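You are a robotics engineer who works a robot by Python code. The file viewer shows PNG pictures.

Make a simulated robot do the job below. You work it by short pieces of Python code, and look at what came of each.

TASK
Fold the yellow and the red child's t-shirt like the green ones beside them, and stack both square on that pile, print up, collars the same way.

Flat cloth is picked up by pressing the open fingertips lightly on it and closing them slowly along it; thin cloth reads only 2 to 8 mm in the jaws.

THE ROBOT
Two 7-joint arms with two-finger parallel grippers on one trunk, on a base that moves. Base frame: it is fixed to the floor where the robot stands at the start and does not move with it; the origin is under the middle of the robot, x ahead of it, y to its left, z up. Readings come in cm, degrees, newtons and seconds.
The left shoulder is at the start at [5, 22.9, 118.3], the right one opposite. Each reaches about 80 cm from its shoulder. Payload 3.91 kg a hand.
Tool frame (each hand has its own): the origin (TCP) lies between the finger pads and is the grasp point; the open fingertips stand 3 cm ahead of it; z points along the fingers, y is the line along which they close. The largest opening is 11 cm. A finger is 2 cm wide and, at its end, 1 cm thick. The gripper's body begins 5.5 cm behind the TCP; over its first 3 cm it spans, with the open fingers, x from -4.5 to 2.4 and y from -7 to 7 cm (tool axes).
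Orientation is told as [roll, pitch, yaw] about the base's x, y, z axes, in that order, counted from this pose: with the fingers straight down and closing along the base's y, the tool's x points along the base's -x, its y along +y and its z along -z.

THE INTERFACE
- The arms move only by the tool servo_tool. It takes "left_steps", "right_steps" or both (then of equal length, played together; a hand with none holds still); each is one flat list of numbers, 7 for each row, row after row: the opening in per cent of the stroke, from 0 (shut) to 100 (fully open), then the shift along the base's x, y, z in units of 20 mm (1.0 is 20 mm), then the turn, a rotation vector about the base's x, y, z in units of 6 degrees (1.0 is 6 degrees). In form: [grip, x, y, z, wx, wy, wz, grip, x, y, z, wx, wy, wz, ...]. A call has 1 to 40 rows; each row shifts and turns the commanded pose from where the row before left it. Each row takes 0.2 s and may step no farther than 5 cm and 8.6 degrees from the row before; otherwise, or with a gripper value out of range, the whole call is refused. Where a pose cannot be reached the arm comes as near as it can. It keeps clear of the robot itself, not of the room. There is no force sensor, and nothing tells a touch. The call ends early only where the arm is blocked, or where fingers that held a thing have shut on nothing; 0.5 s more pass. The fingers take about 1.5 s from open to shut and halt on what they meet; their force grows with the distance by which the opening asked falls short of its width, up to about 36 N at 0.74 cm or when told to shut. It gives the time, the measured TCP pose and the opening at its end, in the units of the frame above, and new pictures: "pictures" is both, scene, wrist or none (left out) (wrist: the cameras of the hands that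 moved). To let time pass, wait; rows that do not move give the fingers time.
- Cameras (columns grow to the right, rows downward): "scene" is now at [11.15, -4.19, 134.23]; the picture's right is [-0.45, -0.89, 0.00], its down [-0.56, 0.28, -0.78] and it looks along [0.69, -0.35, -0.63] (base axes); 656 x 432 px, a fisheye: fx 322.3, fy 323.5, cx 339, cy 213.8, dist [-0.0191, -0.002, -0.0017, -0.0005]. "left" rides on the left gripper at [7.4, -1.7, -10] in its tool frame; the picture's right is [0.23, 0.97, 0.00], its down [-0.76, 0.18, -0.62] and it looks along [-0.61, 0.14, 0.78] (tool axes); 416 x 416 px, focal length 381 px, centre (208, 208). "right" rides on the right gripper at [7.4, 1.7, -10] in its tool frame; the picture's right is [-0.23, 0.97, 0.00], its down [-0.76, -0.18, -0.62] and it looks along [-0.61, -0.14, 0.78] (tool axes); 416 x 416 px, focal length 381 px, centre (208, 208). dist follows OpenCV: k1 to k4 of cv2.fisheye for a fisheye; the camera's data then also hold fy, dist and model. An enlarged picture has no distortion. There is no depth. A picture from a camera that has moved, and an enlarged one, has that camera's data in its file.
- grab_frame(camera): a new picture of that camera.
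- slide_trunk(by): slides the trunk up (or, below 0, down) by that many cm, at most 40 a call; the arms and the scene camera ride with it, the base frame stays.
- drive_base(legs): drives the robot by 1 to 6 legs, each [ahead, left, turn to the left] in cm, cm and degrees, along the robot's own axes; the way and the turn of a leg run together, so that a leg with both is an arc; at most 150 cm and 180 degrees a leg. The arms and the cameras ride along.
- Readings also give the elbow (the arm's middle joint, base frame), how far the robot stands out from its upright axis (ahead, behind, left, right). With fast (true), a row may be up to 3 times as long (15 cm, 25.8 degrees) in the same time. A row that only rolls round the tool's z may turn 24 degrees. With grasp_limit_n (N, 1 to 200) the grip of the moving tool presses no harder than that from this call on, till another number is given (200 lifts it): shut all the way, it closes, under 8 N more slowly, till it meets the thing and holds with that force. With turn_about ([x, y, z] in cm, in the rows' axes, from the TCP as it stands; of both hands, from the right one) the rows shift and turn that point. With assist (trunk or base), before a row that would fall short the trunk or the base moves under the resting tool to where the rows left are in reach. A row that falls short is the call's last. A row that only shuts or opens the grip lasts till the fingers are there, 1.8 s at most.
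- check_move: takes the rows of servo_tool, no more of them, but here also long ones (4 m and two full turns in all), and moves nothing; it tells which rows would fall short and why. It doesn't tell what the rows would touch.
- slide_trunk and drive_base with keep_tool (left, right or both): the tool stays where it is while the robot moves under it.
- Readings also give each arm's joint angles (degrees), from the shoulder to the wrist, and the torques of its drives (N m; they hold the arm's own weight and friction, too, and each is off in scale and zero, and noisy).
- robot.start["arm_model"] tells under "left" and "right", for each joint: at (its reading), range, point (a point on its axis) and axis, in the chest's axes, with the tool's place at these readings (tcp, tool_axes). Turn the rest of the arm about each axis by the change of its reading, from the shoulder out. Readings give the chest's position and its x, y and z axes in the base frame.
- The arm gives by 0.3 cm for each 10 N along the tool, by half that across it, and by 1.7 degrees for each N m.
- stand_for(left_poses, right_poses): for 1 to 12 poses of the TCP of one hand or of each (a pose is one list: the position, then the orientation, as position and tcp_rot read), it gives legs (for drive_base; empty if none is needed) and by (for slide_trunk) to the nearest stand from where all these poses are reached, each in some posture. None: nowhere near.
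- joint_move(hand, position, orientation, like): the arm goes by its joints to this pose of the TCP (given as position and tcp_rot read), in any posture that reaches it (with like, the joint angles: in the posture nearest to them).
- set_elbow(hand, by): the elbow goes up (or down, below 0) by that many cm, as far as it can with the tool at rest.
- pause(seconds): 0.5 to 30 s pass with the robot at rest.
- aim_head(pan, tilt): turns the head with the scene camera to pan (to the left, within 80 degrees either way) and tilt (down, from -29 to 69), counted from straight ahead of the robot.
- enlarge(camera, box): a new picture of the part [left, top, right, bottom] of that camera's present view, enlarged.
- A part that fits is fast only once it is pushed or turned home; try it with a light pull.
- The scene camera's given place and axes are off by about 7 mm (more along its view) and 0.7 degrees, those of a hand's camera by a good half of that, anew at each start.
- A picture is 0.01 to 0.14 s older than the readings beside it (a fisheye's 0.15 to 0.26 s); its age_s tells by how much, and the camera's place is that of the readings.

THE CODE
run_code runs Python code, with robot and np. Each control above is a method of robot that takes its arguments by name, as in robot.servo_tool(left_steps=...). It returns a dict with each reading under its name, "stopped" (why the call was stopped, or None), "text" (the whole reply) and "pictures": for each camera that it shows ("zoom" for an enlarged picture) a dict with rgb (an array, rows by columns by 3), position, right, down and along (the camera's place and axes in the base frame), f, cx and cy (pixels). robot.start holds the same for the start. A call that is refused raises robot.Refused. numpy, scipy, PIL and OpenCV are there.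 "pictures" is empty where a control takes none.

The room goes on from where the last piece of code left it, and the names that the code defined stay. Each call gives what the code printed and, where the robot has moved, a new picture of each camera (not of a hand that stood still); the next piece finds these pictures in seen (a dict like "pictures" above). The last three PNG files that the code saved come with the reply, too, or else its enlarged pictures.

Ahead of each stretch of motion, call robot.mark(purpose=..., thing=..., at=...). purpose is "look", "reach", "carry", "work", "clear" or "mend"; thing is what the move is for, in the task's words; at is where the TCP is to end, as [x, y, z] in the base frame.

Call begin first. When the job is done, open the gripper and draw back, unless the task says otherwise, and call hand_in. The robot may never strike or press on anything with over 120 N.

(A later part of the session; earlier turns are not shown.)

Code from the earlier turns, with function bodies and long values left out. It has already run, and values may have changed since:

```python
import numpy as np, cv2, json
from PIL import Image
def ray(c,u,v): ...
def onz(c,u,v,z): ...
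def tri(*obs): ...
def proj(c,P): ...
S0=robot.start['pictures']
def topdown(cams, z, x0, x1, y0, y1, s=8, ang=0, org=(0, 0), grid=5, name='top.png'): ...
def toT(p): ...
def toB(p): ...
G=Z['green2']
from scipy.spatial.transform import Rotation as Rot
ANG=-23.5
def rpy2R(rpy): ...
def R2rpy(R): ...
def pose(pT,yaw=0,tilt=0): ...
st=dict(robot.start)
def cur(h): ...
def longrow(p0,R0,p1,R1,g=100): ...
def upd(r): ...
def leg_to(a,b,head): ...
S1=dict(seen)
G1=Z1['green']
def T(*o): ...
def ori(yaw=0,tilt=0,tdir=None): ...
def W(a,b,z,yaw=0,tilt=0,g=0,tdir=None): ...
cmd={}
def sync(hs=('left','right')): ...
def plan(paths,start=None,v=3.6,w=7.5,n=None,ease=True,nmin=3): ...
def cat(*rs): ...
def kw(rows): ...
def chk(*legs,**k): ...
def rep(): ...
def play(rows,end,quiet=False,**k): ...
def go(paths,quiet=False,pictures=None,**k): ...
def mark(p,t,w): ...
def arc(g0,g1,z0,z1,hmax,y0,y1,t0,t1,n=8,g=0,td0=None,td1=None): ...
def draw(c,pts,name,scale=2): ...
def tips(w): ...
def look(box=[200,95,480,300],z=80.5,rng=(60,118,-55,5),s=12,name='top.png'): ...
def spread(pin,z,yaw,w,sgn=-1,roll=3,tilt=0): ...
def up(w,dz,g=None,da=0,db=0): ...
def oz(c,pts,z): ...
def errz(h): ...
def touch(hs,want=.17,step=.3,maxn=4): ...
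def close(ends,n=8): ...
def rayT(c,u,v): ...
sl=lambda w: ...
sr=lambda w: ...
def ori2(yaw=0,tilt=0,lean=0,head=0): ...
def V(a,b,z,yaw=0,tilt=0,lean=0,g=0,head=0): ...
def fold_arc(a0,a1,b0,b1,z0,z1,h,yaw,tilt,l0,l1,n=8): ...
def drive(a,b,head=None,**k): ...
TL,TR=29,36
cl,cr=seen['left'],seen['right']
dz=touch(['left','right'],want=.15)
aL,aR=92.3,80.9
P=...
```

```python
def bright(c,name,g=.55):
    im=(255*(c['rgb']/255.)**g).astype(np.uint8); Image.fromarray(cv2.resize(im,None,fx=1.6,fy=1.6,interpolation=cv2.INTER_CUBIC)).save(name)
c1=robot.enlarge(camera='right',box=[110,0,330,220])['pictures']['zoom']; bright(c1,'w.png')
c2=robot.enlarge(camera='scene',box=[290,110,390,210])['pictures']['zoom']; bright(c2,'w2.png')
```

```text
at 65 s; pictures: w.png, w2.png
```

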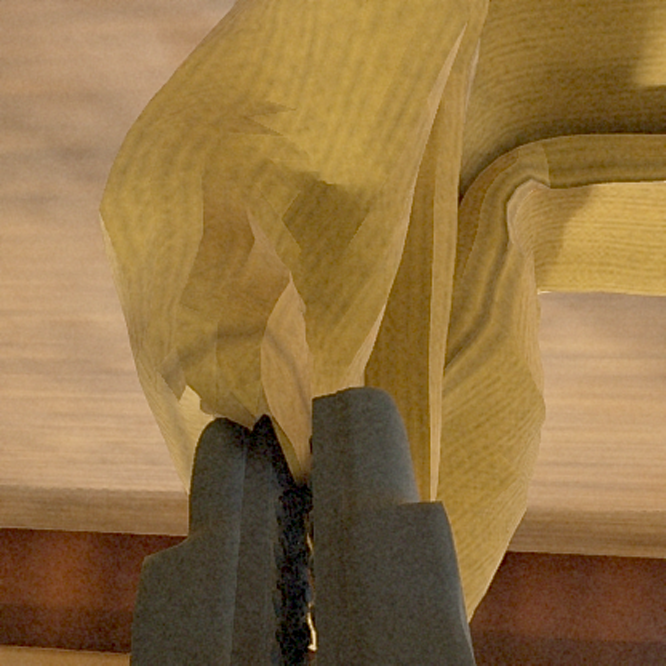

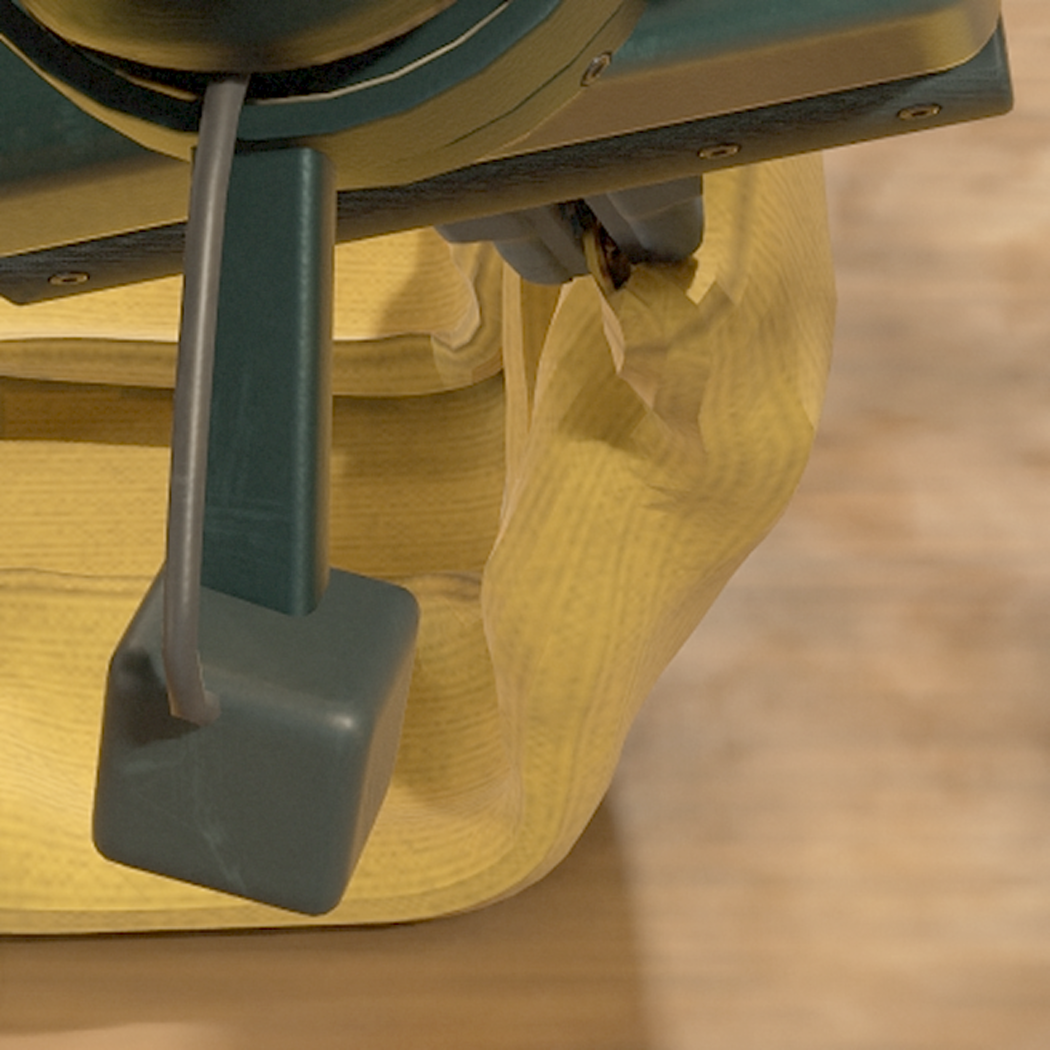

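```python
b0=toT(st['robot x, y, heading'][:2])
drive(b0[0],b0[1]+15.5)
rep()
P=dict(left=[V(92.9,-13,89.3,-180,TL,-24),V(93.2,-9.3,84.3,-180,TL,-36)],right=[V(81.4,-13,89.5,0,TR,-24),V(81.6,-9.3,84.5,0,TR,-36)])
chk(P)
```

```text
base [ 36.22 -17.02] -23.7 None
left tipT [ 92.54 -18.19  92.5 ] low 92.08 err [0. 0. 0.] rot 0.0 w 0.52 
   q [100.5, 19.8, -96.2, 91.8, 74.7, -67.6, -99.6] tq [15.9, 1.39, 6.78, -2.04, -0.26, 0.25, 0.24] elb [ 70.61  13.89 112.49]
right tipT [ 81.15 -18.22  92.74] low 92.22 err [0. 0. 0.] rot 0.0 w 0.33 
   q [97.0, 10.5, -90.9, 111.3, 62.1, -104.6, 92.2] tq [11.22, 0.83, 5.12, -0.06, -0.6, -0.21, -0.08] elb [ 71.76 -44.15 111.  ]
t 67.3 stopped None chest z 107.24
every row is in reach
at 67 s; pictures: scene, right, left
```

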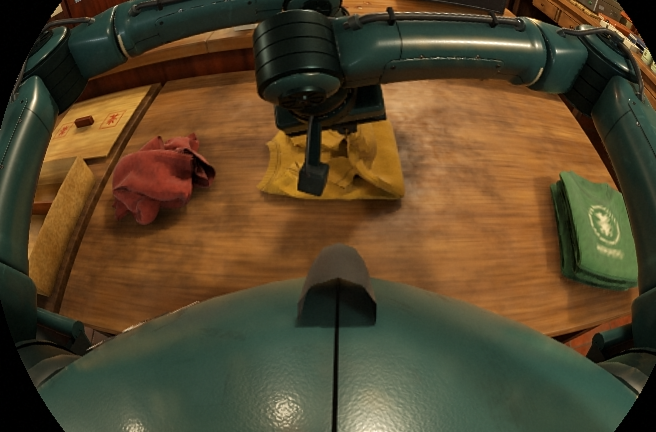

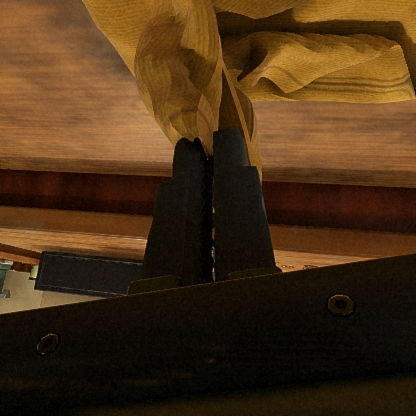

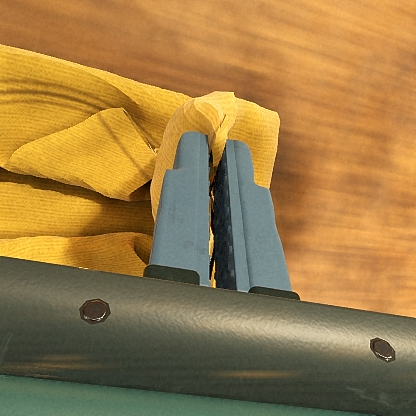

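```python
mark('work','yellow t-shirt',P['left'][-1])
r=go(P,v=2.4,w=6)
c=look(box=[220,70,450,280],rng=(66,106,-36,6),s=18)
```

```text
left tipT [93.17 -9.29 84.64] low 84.29 err [-0.03  0.01 -0.01] rot 0.2 w 0.48 
   q [83.6, 44.7, -94.3, 100.7, 72.4, -38.1, -107.5] tq [14.93, 2.41, 7.19, -0.22, -0.09, 0.57, 0.27] elb [ 64.58  25.77 104.5 ]
right tipT [81.57 -9.22 84.94] low 84.51 err [-0.03  0.08  0.01] rot 0.3 w 0.33 
   q [97.7, -22.5, -111.8, 76.2, 69.4, -103.5, 85.2] tq [10.8, 1.91, 4.19, -0.8, -0.55, -0.52, -0.02] elb [ 68.93 -26.83 110.22]
t 69.5 stopped None chest z 107.22
at 70 s; pictures: scene, right, left, top.png
```

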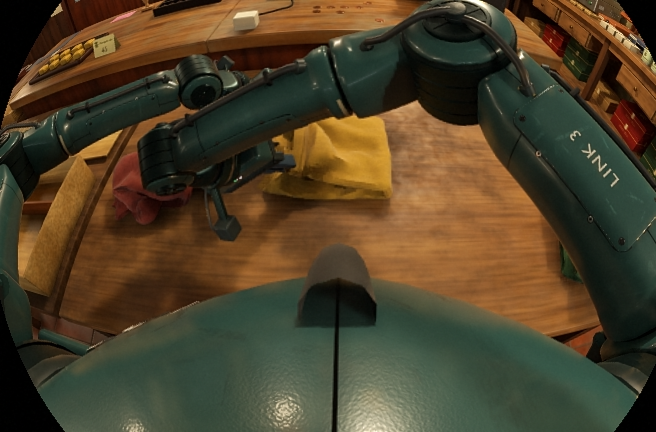

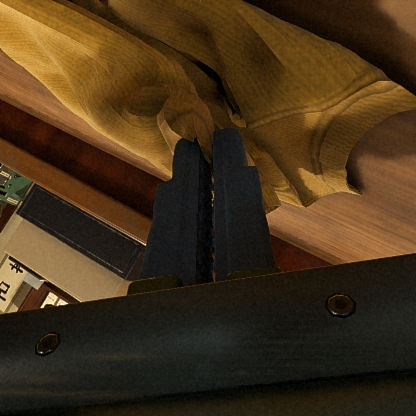

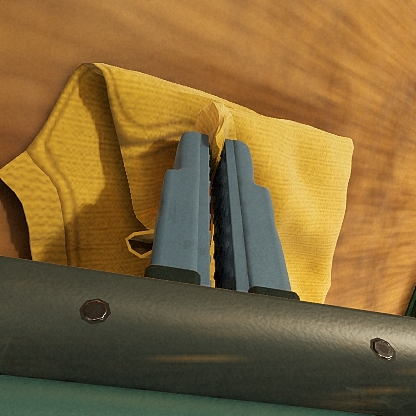

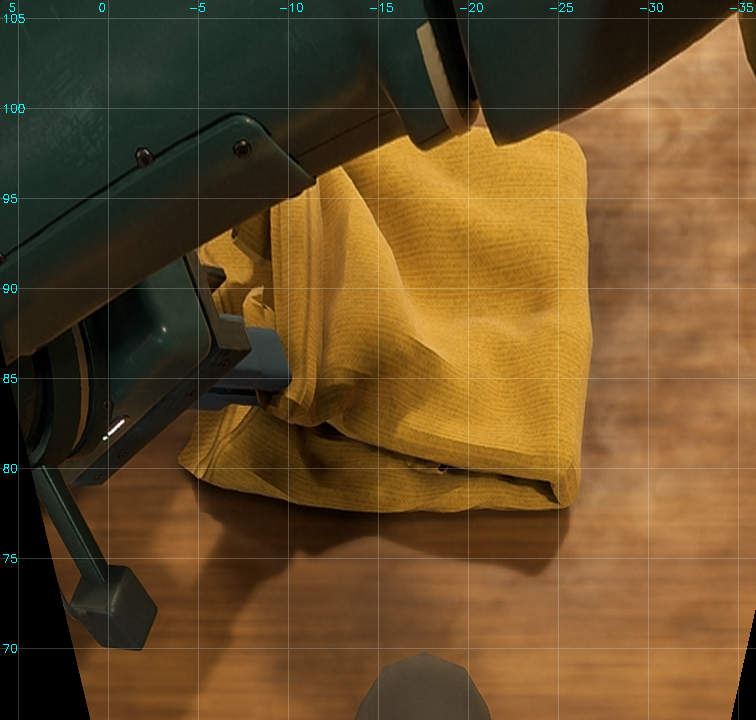

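```python
P=dict(left=[V(93.2,-8.3,83.6,-180,TL,-36,0),V(93.2,-7.6,83.7,-180,TL,-36,2.6),V(92.5,-6,87.5,-180,TL,-28,3.2),V(92.8,-14,91,-180,TL,-10,4),V(93,-26,89,-180,TL,12,4.6)],
       right=[V(81.5,-8.5,83.8,0,TR,-34,0),V(81.5,-7.8,83.9,0,TR,-33,2.6),V(80.8,-6.2,87.7,0,TR,-26,3.2),V(81,-14,91.2,0,TR,-10,4),V(81,-26,89.2,0,TR,12,4.6)])
chk(P)
```

```text
every row is in reach
at 72 s; pictures: scene
```

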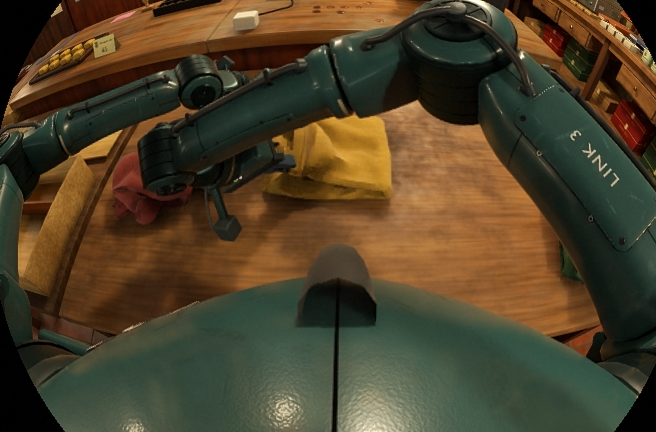

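```python
mark('clear','yellow t-shirt',P['left'][-1])
r1,e1=plan({h:p[:2] for h,p in P.items()},n=6,ease=False)
r2,e2=plan({h:p[2:] for h,p in P.items()},start=e1,v=3,w=7)
r=play(cat(r1,r2),e2)
c=look(box=[220,70,450,280],rng=(66,106,-36,6),s=18)
```

```text
left tipT [ 93.04 -26.03  89.37] low 88.95 err [ 0.04 -0.03 -0.06] rot 0.2 w 4.44 
   q [100.1, -11.2, -103.2, 61.8, 74.8, -83.6, -108.1] tq [15.58, 3.41, 5.16, -2.16, -0.3, -0.02, 0.22] elb [ 70.8   -2.6  112.09]
right tipT [ 80.98 -25.98  89.76] low 89.25 err [-0.02  0.02  0.04] rot 0.4 w 4.48 
   q [95.4, 42.0, -95.8, 130.9, 54.9, -75.7, 98.3] tq [9.86, -1.03, 4.98, -0.21, -0.52, 0.19, -0.07] elb [ 65.33 -59.69 109.39]
t 76.0 stopped None chest z 107.27
at 76 s; pictures: scene, right, left, top.png
```

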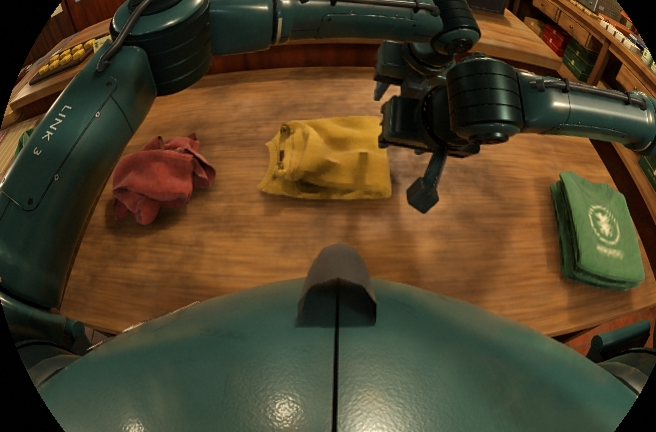

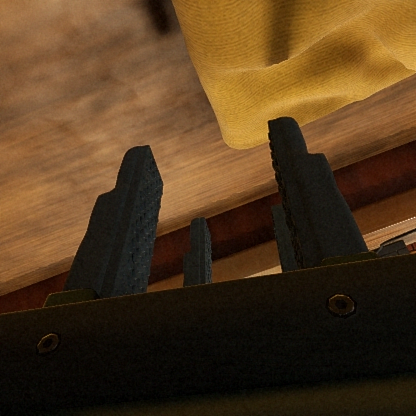

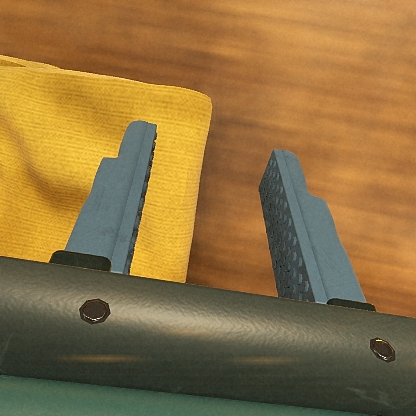

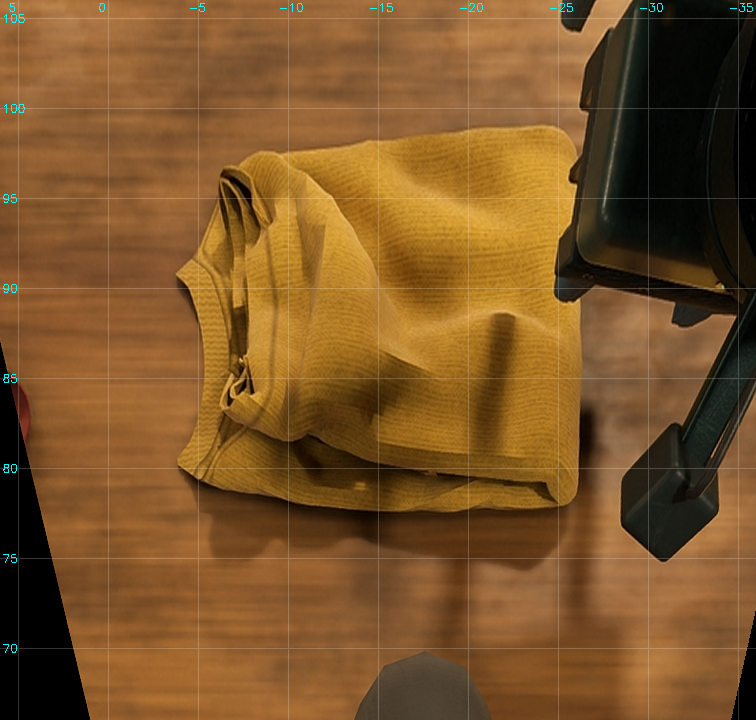

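```python
cl,cr=seen['left'],seen['right']
c1=robot.enlarge(camera='scene',box=[250,95,400,215])['pictures']['zoom']
Image.fromarray(cv2.resize(c1['rgb'],None,fx=1.5,fy=1.5,interpolation=cv2.INTER_CUBIC)).save('w.png')
for z in (81,82,83):
    print(z,oz(cl,[(209,97),(187,280),(0,68)],z).tolist(),oz(cr,[(228,146),(172,0)],z).tolist())
print(T((cl,208,96),(cr,230,147)))
print(T((cl,208,96),(seen['scene'],379,116)))
```

```text
81 [[95.9990033608616, -24.586299084724303, 81.0], [84.5339084943377, -25.483065857995797, 81.0], [95.27258536119197, -11.354015571047562, 81.0]] [[99.85462042066762, -24.59303097743858, 81.0], [82.0749753093612, -25.020510521691918, 81.0]]
82 [[95.87578383398134, -24.708011500063353, 82.0], [84.90023187379919, -25.566487633997895, 82.0], [95.18038282831981, -12.040727282444536, 82.0]] [[97.7210564579396, -24.669970577783122, 82.0], [81.10805472664018, -25.069400283174687, 82.0]]
83 [[95.7525643071011, -24.8297239154024, 83.0], [85.26655525326069, -25.64990940999998, 83.0], [95.08818029544766, -12.72743899384151, 83.0]] [[95.58749249521158, -24.74691017812766, 83.0], [80.14113414391913, -25.11829004465747, 83.0]]
(array([ 95.79, -24.7 ,  83.04]), [0.07, 0.07])
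(array([ 95.72, -24.98,  83.14]), [0.21, 0.21])
at 76 s; pictures: w.png
```

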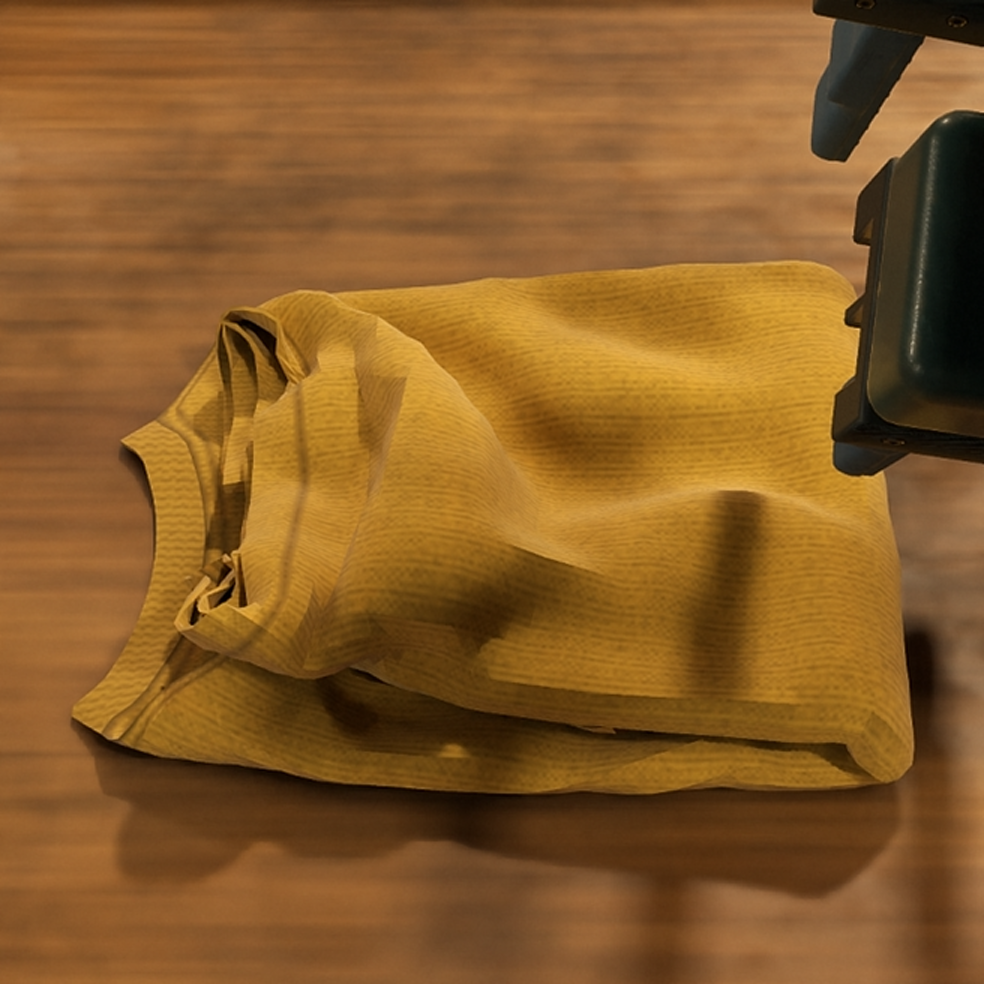

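```python
# own arm model for reach planning
AM=robot.start['arm_model']
def fk(h,q):
    m=AM[h];R=np.eye(3);t=np.zeros(3);pts=[];axs=[]
    for i in range(7):
        ax=np.array(m['axis'][i]);ax=ax/np.linalg.norm(ax);p=np.array(m['point'][i])
        pts.append(R@p+t);axs.append(R@ax)
        Ri=Rot.from_rotvec(ax*np.radians(q[i]-m['at'][i])).as_matrix()
        t=R@(p-Ri@p)+t;R=R@Ri
    return R@np.array(m['tcp'])+t,R@np.array(m['tool_axes']).T,np.array(pts),np.array(axs)
from scipy.optimize import least_squares
def ik(h,w,base,q0):
    a,b,hd,cz=base
    Rb=Rot.from_euler('z',hd,degrees=True).as_matrix();o=toB([a,b,cz])
    p=Rb.T@(w[0]-3*w[1][:,2]-o);Rt=Rb.T@w[1]
    rg=np.array(AM[h]['range'])+[2,-2]
    def f(q):
        x,R,_,_=fk(h,q); return np.r_[x-p,Rot.from_matrix(R@Rt.T).as_rotvec()*20,(q-q0)*.002]
    s=least_squares(f,np.clip(q0,rg[:,0]+.1,rg[:,1]-.1),bounds=(rg[:,0],rg[:,1]),max_nfev=60)
    return s.x,np.linalg.norm(s.fun[:6]),toT(Rb@fk(h,s.x)[2][3]+o)
HP=75.5
PC=np.array([59.9,-62.65])  # middle of the pile's fold edge
def onpile(s,lat,z,yaw,tilt,lean,g=0,hd=HP,pc=None):
    pc=PC if pc is None else pc
    u=np.array([np.cos(np.radians(hd-90)),np.sin(np.radians(hd-90))]);v=np.array([-u[1],u[0]])
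    p=pc+u*s+v*lat
    return V(p[0],p[1],z,yaw,tilt,lean,g,head=hd)
for base in [(20,-58,ANG,107.3),(20,-58,ANG,118),(22,-52,ANG-10,118),(26,-46,ANG,118),(20,-50,ANG-14,112)]:
    print(base)
    for h,lat,yaw,t in(('left',6.2,-180,20),('right',-6.2,0,24)):
        q=np.array(st[h+'_joint angles'])
        for s,z,l in[(21,105,-10),(14,99,-25),(8,92,-38),(4.5,87.5,-48),(-1,91,-48)]:
            q,e_,el=ik(h,onpile(s,lat,z,yaw,t,l),base,q); print('  ',h,s,round(e_,1),q.round(0),el.round(0))
```

```text
(20, -58, -23.5, 107.3)
   left 21 2.3 [ 110.  -21.  -90.   20.   80. -100.  -66.] [ 52. -48. 117.]
   left 14 0.0 [106.   0. -91.  75.  74. -99. -29.] [ 55. -37. 116.]
   left 8 0.0 [ 99.   8. -97. 104.  59. -98.  -3.] [ 56. -33. 112.]
   left 4.5 0.0 [  95.    7. -105.  115.   44. -102.   13.] [ 56. -33. 109.]
   left -1 0.0 [  97.    8. -100.  126.   51. -111.   19.] [ 56. -33. 111.]
   right 21 0.0 [ 98.  35. -69.  73.  96. -91. -37.] [ 51. -97. 112.]
   right 14 0.0 [ 90.  49. -70. 111.  80. -79. -19.] [  47. -103.  108.]
   right 8 0.0 [ 78.  54. -75. 135.  51. -75.  -2.] [  44. -105.  104.]
   right 4.5 0.9 [ 67.  53. -83. 142.  24. -78.   5.] [  44. -104.  100.]
   right -1 5.2 [  46.   28.  -51.  142.   26. -111.  -15.] [ 46. -94.  89.]
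(20, -58, -23.5, 118)
   left 21 0.8 [ 99. -21. -90.  23.  74. -96. -61.] [ 53. -48. 122.]
   left 14 0.0 [ 92.   1. -93.  78.  62. -95. -24.] [ 56. -36. 119.]
   left 8 0.0 [  84.    7. -102.  101.   43.  -96.   -0.] [ 56. -33. 115.]
   left 4.5 0.0 [  78.    7. -111.  108.   27.  -99.   14.] [ 55. -33. 111.]
   left -1 0.0 [  80.    8. -109.  121.   30. -110.   18.] [ 55. -33. 112.]
   right 21 0.0 [ 89.  40. -75.  82.  93. -78. -36.] [ 50. -99. 118.]
   right 14 0.0 [ 79.  52. -78. 114.  68. -66. -16.] [  45. -104.  115.]
   right 8 0.0 [ 64.  54. -83. 131.  30. -65.   1.] [  43. -105.  109.]
   right 4.5 0.0 [ 51.  52. -90. 134.   0. -69.  10.] [  41. -104.  105.]
   right -1 1.7 [ 55.  48. -96. 142.  -1. -82.  14.] [  43. -102.  105.]
(22, -52, -33.5, 118)
   left 21 0.0 [101. -14. -97.  32.  82. -99. -50.] [ 58. -45. 123.]
   left 14 0.0 [  98.    4. -100.   82.   70.  -95.  -12.] [ 61. -36. 122.]
   left 8 0.0 [  91.    5. -108.  102.   53.  -97.   13.] [ 62. -35. 118.]
   left 4.5 0.0 [  85.    1. -117.  107.   39. -103.   29.] [ 61. -37. 114.]
   left -1 0.0 [  86.    0. -113.  118.   44. -113.   35.] [ 61. -37. 115.]
   right 21 0.0 [ 88.  32. -73.  74.  94. -81. -46.] [ 47. -95. 118.]
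   right 14 0.0 [ 77.  47. -74. 109.  72. -66. -29.] [  41. -100.  113.]
   right 8 0.0 [ 60.  53. -78. 128.  37. -59. -13.] [  36. -102.  108.]
   right 4.5 0.0 [ 45.  54. -81. 132.   6. -57.  -4.] [  33. -101.  104.]
   right -1 1.4 [ 48.  56. -86. 142.   4. -65.   0.] [  33. -102.  105.]
(26, -46, -23.5, 118)
   left 21 4.9 [100. -21. -90.  44.  78. -94. -41.] [ 59. -36. 123.]
   left 14 0.0 [ 96. -21. -98.  64.  70. -95. -16.] [ 59. -36. 121.]
   left 8 0.0 [  90.  -18. -108.   86.   56.  -95.   10.] [ 60. -34. 118.]
   left 4.5 0.0 [  84.  -21. -117.   92.   44. -100.   26.] [ 59. -36. 114.]
   left -1 0.0 [  85.  -21. -112.  103.   47. -111.   31.] [ 59. -36. 115.]
   right 21 0.0 [ 89.  62. -75.  94. 100. -79. -45.] [ 47. -95. 118.]
   right 14 0.0 [ 80.  78. -80. 124.  79. -58. -32.] [ 39. -99. 117.]
   right 8 0.0 [ 65.  86. -90. 141.  33. -44.  -7.] [  35. -100.  116.]
   right 4.5 0.4 [ 51.  83. -99. 142. -14. -46.  18.] [ 35. -99. 114.]
   right -1 5.7 [  61.   90. -118.  142.  -40.  -36.   37.] [  32. -100.  116.]
(20, -50, -37.5, 112)
   left 21 0.7 [ 104.  -21.  -92.   10.   77. -102.  -62.] [ 54. -48. 119.]
   left 14 0.0 [ 100.    5.  -92.   77.   70. -102.  -18.] [ 60. -36. 117.]
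   left 8 0.0 [  93.    9.  -99.  101.   55. -103.    7.] [ 61. -34. 113.]
   left 4.5 0.0 [  88.    7. -108.  109.   43. -108.   22.] [ 61. -35. 110.]
   left -1 0.0 [  95.    3. -107.  119.   54. -113.   32.] [ 60. -37. 114.]
   right 21 0.0 [ 94.  20. -68.  55.  94. -89. -55.] [ 46. -89. 115.]
   right 14 0.0 [ 82.  39. -69.  99.  79. -73. -37.] [ 39. -97. 109.]
   right 8 0.0 [ 67.  49. -71. 122.  51. -63. -23.] [  34. -100.  104.]
   right 4.5 0.0 [ 53.  52. -74. 131.  24. -59. -14.] [  30. -100.  100.]
   right -1 1.0 [ 54.  54. -72. 142.  26. -67. -12.] [  29. -101.  101.]
at 76 s; pictures: none, as the robot has not moved
```

```python
print('shelf feet',toT(onz(S1['scene'],556,138,0)),toT(onz(seen['scene'],620,148,0)))
print(T((S1['scene'],598,62),(S0['scene'],516,70)))
TL,TR=20,24
ap=dict(left=[V(93.3,-24.2,84.5,-180,TL,10,4.7),V(93.3,-23.7,80.6,-180,TL,10,4.7)],right=[V(80.9,-24.2,84.7,0,TR,10,4.7),V(80.9,-23.7,80.8,0,TR,10,4.7)])
cl_=dict(left=[V(93.3,-22.1,80.8,-180,TL,20,0)],right=[V(80.9,-22.1,81,0,TR,20,0)])
lf=dict(left=[V(93.3,-19,90,-180,TL,10),V(93.3,-10,100,-180,TL,0),V(93.3,-8,106,-180,TL,-5)],right=[V(80.9,-19,90,0,TR,10),V(80.9,-10,100,0,TR,0),V(80.9,-8,106,0,TR,-5)])
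chk(ap,cl_,lf)
Image.fromarray(cv2.resize(S1['scene']['rgb'][0:330,440:656],None,fx=3,fy=3,interpolation=cv2.INTER_CUBIC)).save('w.png')
```

```text
shelf feet [ 209.87 -193.16    0.  ] [ 196.98 -251.02    0.  ]
(array([ 46.55, -24.46, 129.84]), [2.4, 2.4])
every row is in reach
at 76 s; pictures: scene, w.png
```

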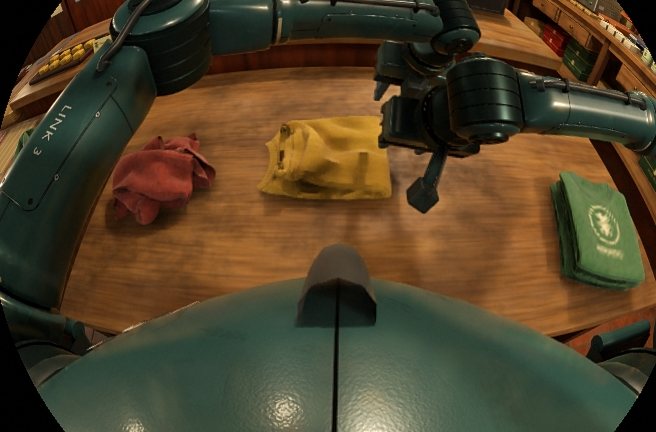

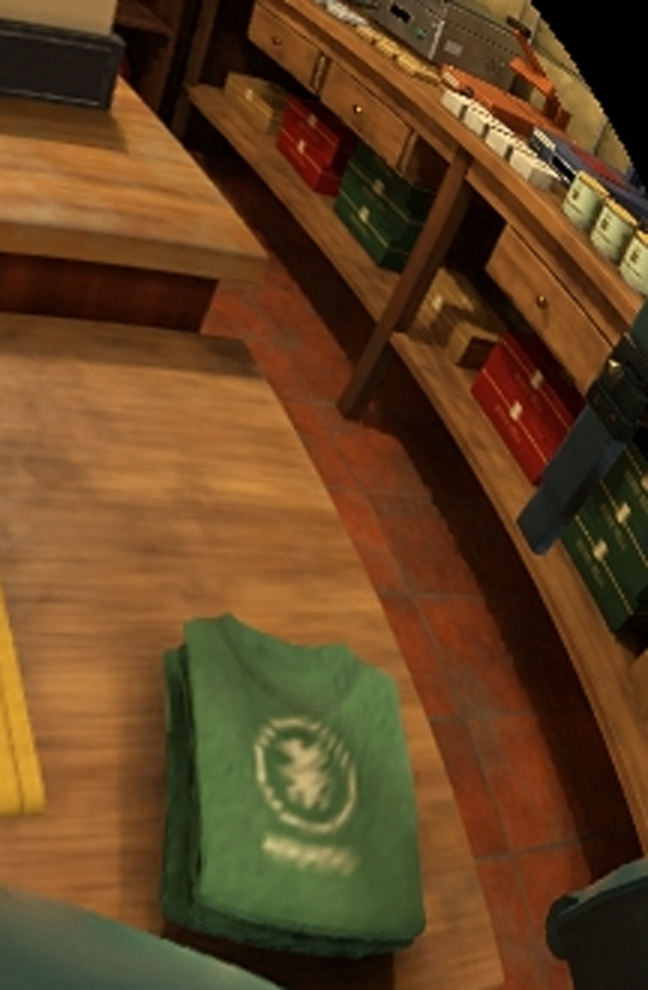

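```python
mark('reach','yellow t-shirt',ap['left'][-1])
r=go(ap,v=2.5)
dz=touch(['left','right'],want=.14)
zl=toT(cmd['left'][0])[2]-.9*abs(cmd['left'][1][2,0])+dz['left']; zr=toT(cmd['right'][0])[2]-.9*abs(cmd['right'][1][2,0])+dz['right']
print(zl,zr)
mark('work','yellow t-shirt',cmd['left'])
rows,end=plan(dict(left=[V(93.3,-22.0,zl+.1,-180,TL,19,0)],right=[V(80.9,-22.0,zr+.1,0,TR,19,0)]),n=9,ease=False)
rows={h:np.vstack([x,np.zeros((1,7))]) for h,x in rows.items()}
r=play(rows,end,grasp_limit_n=20)
c=look(box=[220,70,450,280],rng=(66,106,-36,6),s=18)
```

```text
left tipT [ 93.3  -23.69  80.99] low 80.69 err [0.   0.01 0.09] rot 0.3 w 4.74 
   q [90.3, -9.1, -103.9, 56.5, 75.4, -79.6, -112.8] tq [15.84, 1.53, 4.59, -1.15, -0.04, 0.02, 0.28] elb [ 71.49  -1.43 107.  ]
right tipT [ 80.92 -23.62  81.37] low 81.0 err [0.02 0.08 0.21] rot 0.4 w 4.77 
   q [87.7, 34.9, -99.9, 119.8, 57.9, -70.7, 93.6] tq [9.81, -0.16, 3.65, 1.09, 0.07, 0.17, 0.03] elb [ 67.57 -56.56 105.9 ]
t 77.7 stopped None chest z 107.29
press {'left': np.float64(0.38), 'right': np.float64(0.21)}
80.54238341862953 80.87105696145727
left tipT [ 93.26 -22.02  81.21] low 80.92 err [-0.04 -0.02  0.28] rot 0.2 w 0.85 
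   q [91.6, -13.0, -108.4, 52.2, 76.4, -84.6, -115.3] tq [13.68, 1.94, 3.47, -2.15, 0.14, 0.02, 0.24] elb [ 70.98  -3.49 107.4 ]
right tipT [ 80.95 -21.95  81.49] low 81.14 err [0.05 0.05 0.17] rot 0.4 w 0.85 
   q [84.4, 37.8, -97.4, 120.5, 56.1, -63.3, 94.9] tq [9.05, 0.22, 3.67, 1.31, 0.04, 0.25, 0.0] elb [ 66.58 -57.84 104.4 ]
t 80.8 stopped None chest z 107.18
at 81 s; pictures: scene, right, left, top.png
```

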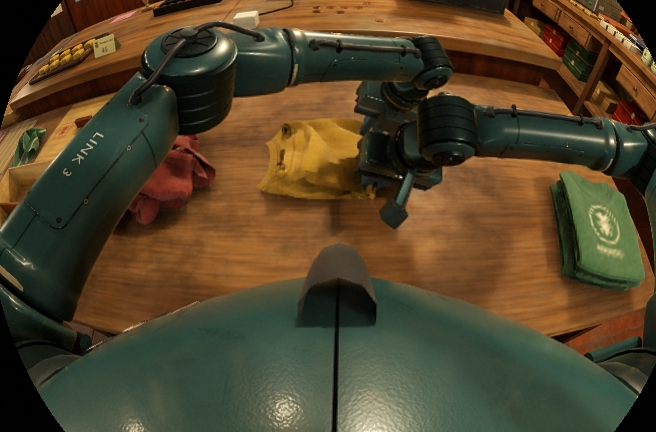

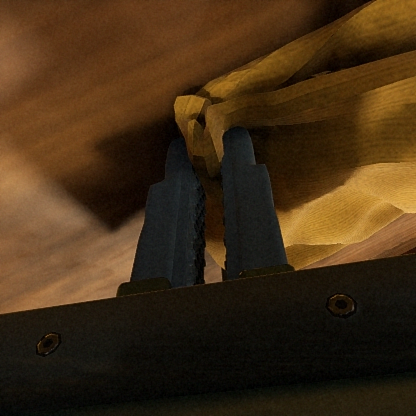

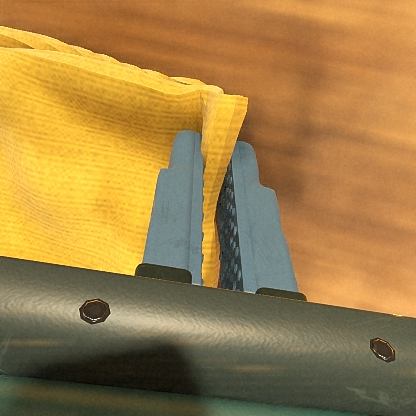

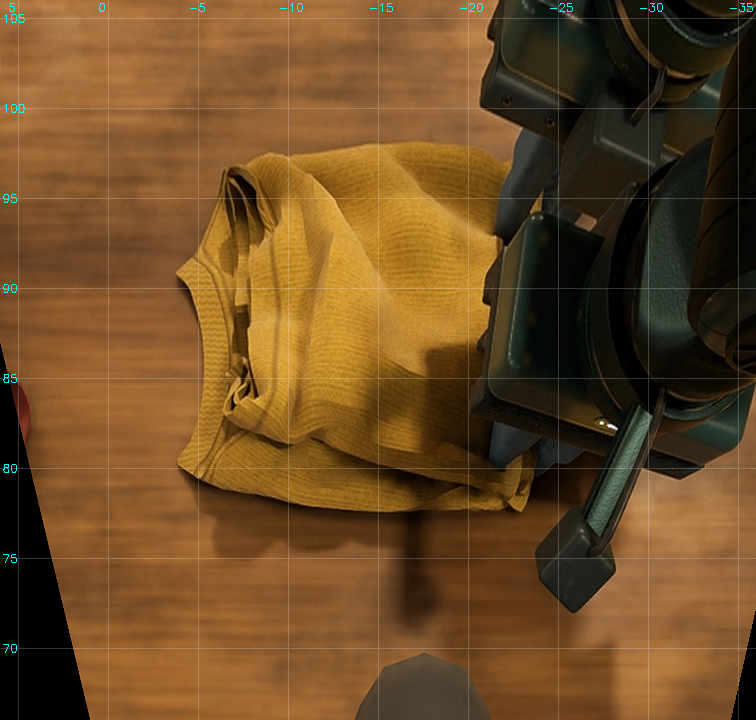

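```python
lay=[(22,106,-20),(20,101,-35),(13,98,-42),(7,92,-48),(3.5,87.5,-50),(0,90.5,-48)]
res=[]
for cz in (107.3,116):
  for a in (17,20,23):
    for b in (-52,-58,-64):
      for hd in (-23.5,-32):
        tot=0
        for h,lat,yaw,t in(('left',6.2,-180,20),('right',-6.2,0,24)):
            q=np.array([100,0,-90,60,80,-95,-50.]) if h=='left' else np.array([95,35,-70,75,95,-90,-40.])
            for s,z,l in lay:
                q,e_,el=ik(h,onpile(s,lat,z,yaw,t,l),(a,b,hd,cz),q); tot=max(tot,e_)
        res.append((round(tot,2),cz,a,b,hd))
for x in sorted(res)[:16]: print(x)
```

```text
(np.float64(0.0), 107.3, 17, -64, -32)
(np.float64(0.0), 107.3, 20, -64, -32)
(np.float64(0.0), 116, 17, -64, -32)
(np.float64(0.0), 116, 17, -64, -23.5)
(np.float64(0.0), 116, 17, -58, -32)
(np.float64(0.0), 116, 20, -64, -32)
(np.float64(0.0), 116, 20, -64, -23.5)
(np.float64(0.0), 116, 20, -58, -32)
(np.float64(0.0), 116, 23, -64, -32)
(np.float64(0.01), 107.3, 17, -58, -32)
(np.float64(0.09), 107.3, 17, -64, -23.5)
(np.float64(0.29), 116, 20, -52, -32)
(np.float64(0.94), 116, 17, -52, -32)
(np.float64(1.06), 116, 17, -58, -23.5)
(np.float64(1.14), 116, 23, -64, -23.5)
(np.float64(1.27), 107.3, 23, -64, -32)
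at 81 s; pictures: none, as the robot has not moved
```

```python
def pair(c,z,hd,lean,g=0,d=6.2):
    v=np.array([np.cos(np.radians(hd)),np.sin(np.radians(hd))]); c=np.array(c)
    return V(*(c+d*v),z,-180,TL,lean,g,head=hd),V(*(c-d*v),z+.2,0,TR,lean,g,head=hd)
def pairs(lst):
    ps=[pair(*x) for x in lst]; return dict(left=[p[0] for p in ps],right=[p[1] for p in ps])
P=pairs([((87.1,-21,),84.5,0,16),((87.1,-17.5),91,0,9),((87.1,-12),97.5,0,2),((87.5,-10),102,6,-2),((88.5,-10.5),105.5,25,-6),((90,-11.5),107.5,45,-9),((91.5,-12.5),108,65,-12),((93,-13.5),108,84,-15)])
chk(P)
```

```text
every row is in reach
at 84 s; pictures: scene
```

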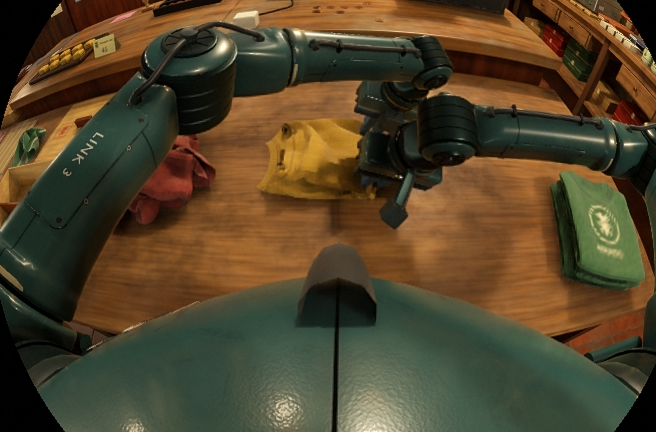

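```python
mark('carry','yellow t-shirt',onpile(3.5,6.2,87.5,-180,TL,-50))
r=go(P,v=2.6,w=6)
```

```text
left tipT [ 93.66  -7.2  108.31] low 108.02 err [0.01 0.14 0.02] rot 0.2 w 0.7 
   q [117.9, 9.1, -96.5, 61.4, 90.2, -105.2, -45.8] tq [15.79, 2.73, 4.87, -3.33, -0.29, -0.14, 0.23] elb [ 68.67   8.37 121.51]
right tipT [ 92.4  -19.58 108.57] low 108.21 err [0.05 0.08 0.01] rot 0.3 w 0.74 
   q [104.1, 20.5, -72.5, 73.6, 96.0, -86.8, -30.8] tq [14.2, -0.18, 4.85, -0.39, -0.11, 0.51, -0.04] elb [ 69.74 -49.49 115.08]
t 89.1 stopped None chest z 107.25
at 89 s; pictures: scene, right, left
```

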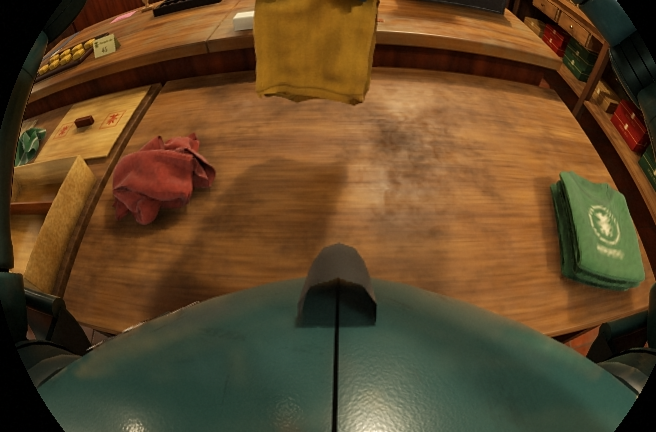

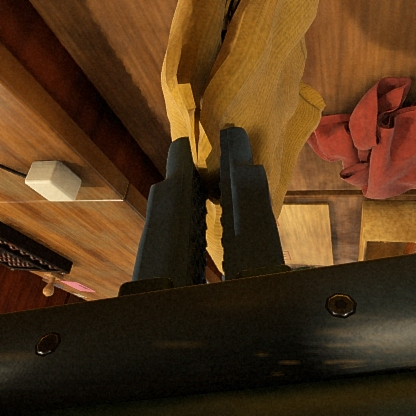

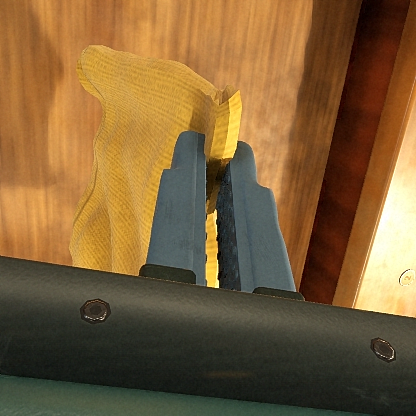

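```python
drive(17.5,-63,-32); rep()
c=robot.enlarge(camera='scene',box=[240,0,440,220])['pictures']['zoom']
```

```text
base [ 17.96 -63.77] -31.3 None
left tipT [ 76.16 -61.66 108.3 ] low 108.01 err [0. 0. 0.] rot 0.0 w 0.7 
   q [117.9, 9.0, -96.5, 61.3, 90.1, -105.2, -45.9] tq [16.2, 3.21, 4.87, -2.98, -0.29, -0.06, 0.24] elb [ 53.56 -42.91 121.49]
right tipT [ 73.23 -73.71 108.57] low 108.21 err [0. 0. 0.] rot 0.0 w 0.74 
   q [104.1, 20.5, -72.5, 73.6, 96.0, -86.9, -30.7] tq [14.07, -0.29, 4.87, -0.24, -0.1, 0.48, -0.01] elb [  46.76 -100.27  115.1 ]
t 95.6 stopped None chest z 107.24
at 96 s; pictures: scene, right, left, 138_zoom.png
```

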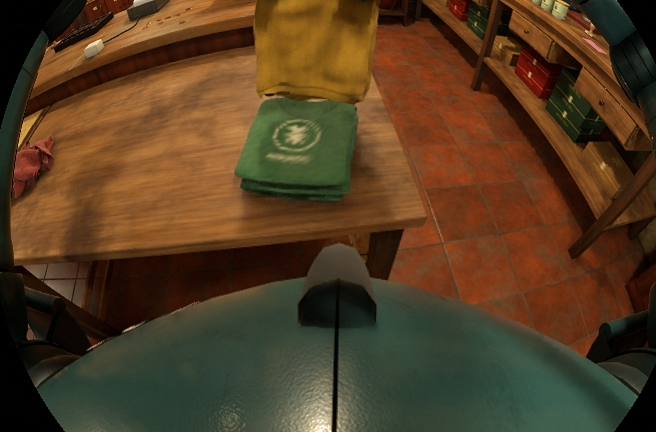

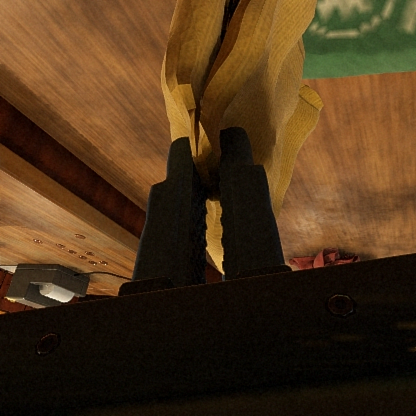

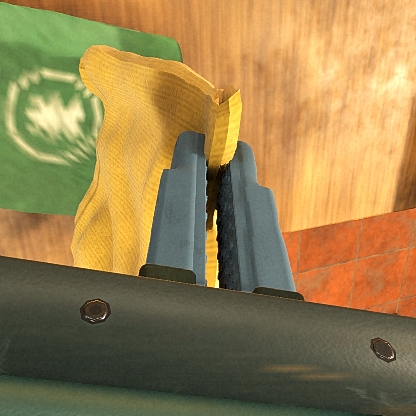

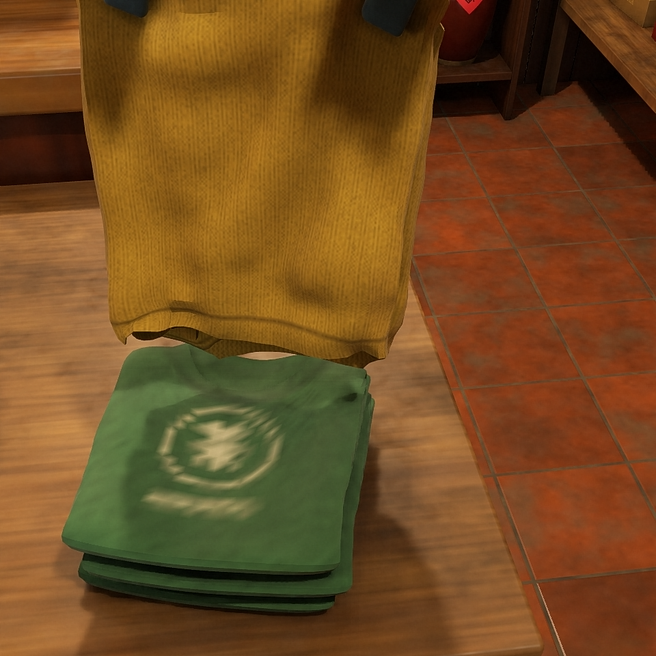

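```python
cl,cr=seen['left'],seen['right']
G2=c
print('hemL',T((cl,81,66),(c,126,342)),T((cr,322,103),(c,126,342)),T((cl,81,66),(cr,322,103)))
print('hemR',T((cl,72,255),(c,385,357)))
print('foldL',T((c,63,540),(G1,113,410),(G,167,400)),'foldR',T((c,340,568),(G1,503,492),(G,580,440)))
print(oz(c,[(63,540),(340,568),(128,351),(365,372),(185,346),(322,361)],84.7))
print(oz(cl,[(0,7),(178,42),(0,207),(75,215)],85))
print(oz(cr,[(305,78),(415,70)],85))
a=topdown([c],84.7,52,90,-82,-46,s=18,ang=ANG,grid=5,name='top2.png')
```

```text
hemL (array([ 72.29, -59.05,  91.95]), [0.06, 0.06]) (array([ 72.1 , -58.76,  92.83]), [0.75, 0.75]) (array([ 72.25, -58.92,  93.89]), [0.02, 0.02])
hemR (array([ 69.52, -74.62,  91.11]), [0.34, 0.34])
foldL (array([ 62.14, -53.91,  84.96]), [0.54, 0.18, 0.38]) foldR (array([ 57.89, -70.52,  85.25]), [0.14, 0.15, 0.27])
[[ 63.12 -53.79  84.7 ]
 [ 58.5  -70.54  84.7 ]
 [ 82.18 -57.68  84.7 ]
 [ 77.14 -75.22  84.7 ]
 [ 82.22 -62.02  84.7 ]
 [ 78.91 -72.22  84.7 ]]
[[ 67.   -54.76  85.  ]
 [ 81.3  -57.39  85.  ]
 [ 63.66 -71.27  85.  ]
 [ 70.03 -73.07  85.  ]]
[[ 75.47 -53.36  85.  ]
 [ 64.89 -51.36  85.  ]]
at 96 s; pictures: top2.png
```

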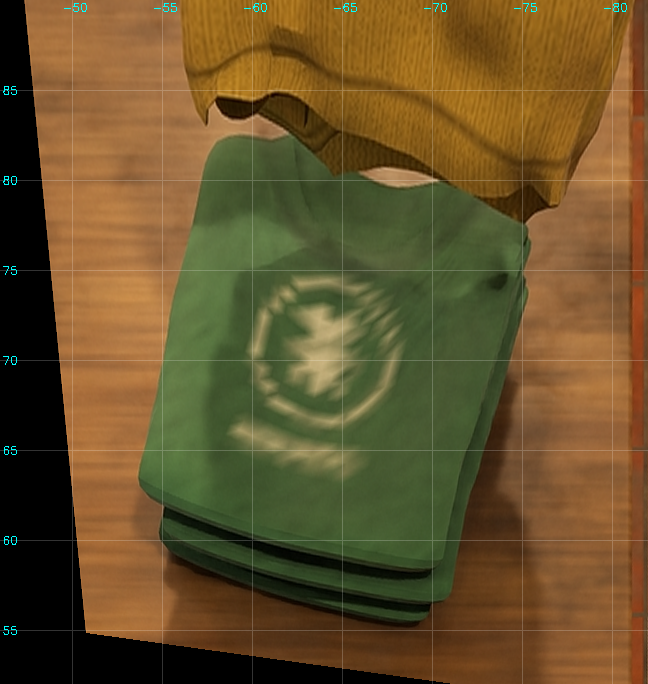

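```python
PC=np.array([60.3,-62.2])
def layp(lst,**k):
    return dict(left=[onpile(s,6.2+la,z,-180,TL,l,g,**k) for s,la,z,l,g in lst],right=[onpile(s,-6.2+la,z+.2,0,TR,l,g,**k) for s,la,z,l,g in lst])
P=layp([(20,-.4,105.5,-26,0),(20.5,0,101.6,-35,0),(14.5,0,100.2,-41,0)])
P2=layp([(9,0,96.8,-46,0),(5.3,0,92,-49,0),(3.8,0,87.6,-52,0)])
chk(P,P2)
r=go(P,v=2.2,w=5)
c=robot.enlarge(camera='scene',box=[200,20,420,240])['pictures']['zoom']
```

```text
every row is in reach
left tipT [ 75.85 -59.82 100.45] low 100.22 err [-0.04  0.01  0.02] rot 0.3 w 0.7 
   q [114.3, 24.5, -103.5, 100.6, 66.3, -88.8, -13.5] tq [14.88, 1.77, 6.33, -3.26, -0.52, -0.22, 0.2] elb [ 53.86 -34.58 118.7 ]
right tipT [ 72.78 -71.87 100.63] low 100.36 err [-0.   -0.03 -0.04] rot 0.1 w 0.74 
   q [96.6, 28.7, -82.2, 104.8, 62.3, -69.2, -11.3] tq [12.69, 0.35, 5.95, -0.85, -0.62, 0.47, -0.1] elb [  45.42 -104.24  110.8 ]
t 98.5 stopped None chest z 107.24
at 99 s; pictures: scene, right, left, 142_zoom.png
```

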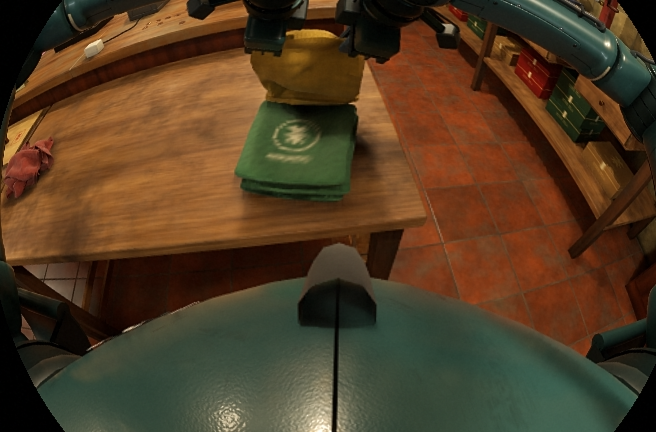

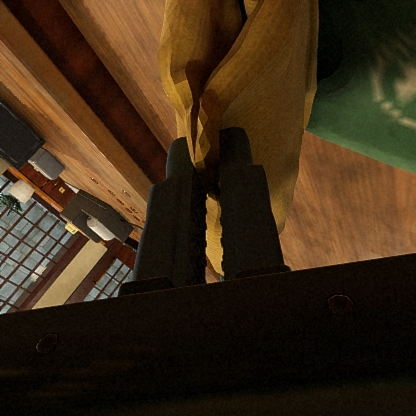

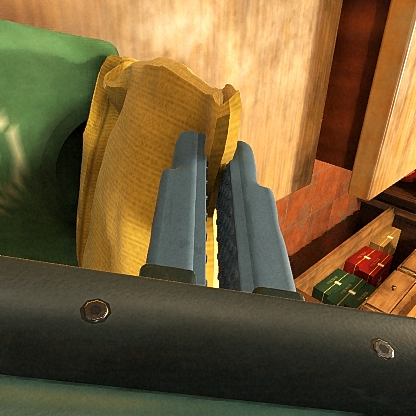

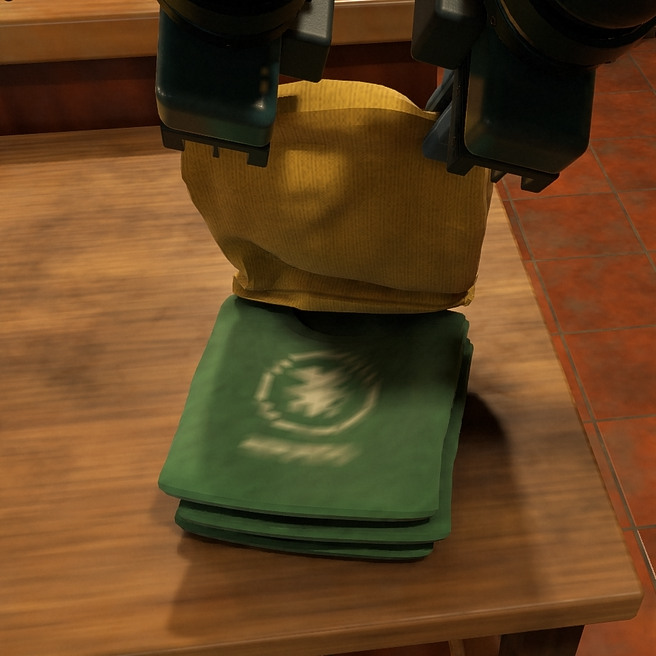

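```python
r=go(P2,v=2.0,w=5)
c=robot.enlarge(camera='scene',box=[200,40,420,260])['pictures']['zoom']
```

```text
left tipT [ 65.52 -57.21  87.89] low 87.7 err [-0.01 -0.06  0.1 ] rot 0.1 w 0.7 
   q [103.2, 26.0, -117.2, 130.0, 40.3, -98.1, 22.2] tq [11.32, 1.24, 4.49, -1.0, -0.07, -0.48, 0.23] elb [ 55.46 -34.02 112.91]
right tipT [ 62.45 -69.11  88.05] low 87.82 err [0.02 0.04 0.02] rot 0.1 w 0.74 
   q [83.0, 27.5, -98.6, 129.9, 21.6, -79.4, 16.3] tq [10.25, 0.56, 4.41, 1.55, -0.5, -0.1, -0.09] elb [  45.74 -103.66  103.49]
t 102.1 stopped None chest z 107.24
at 102 s; pictures: scene, right, left, 145_zoom.png
```

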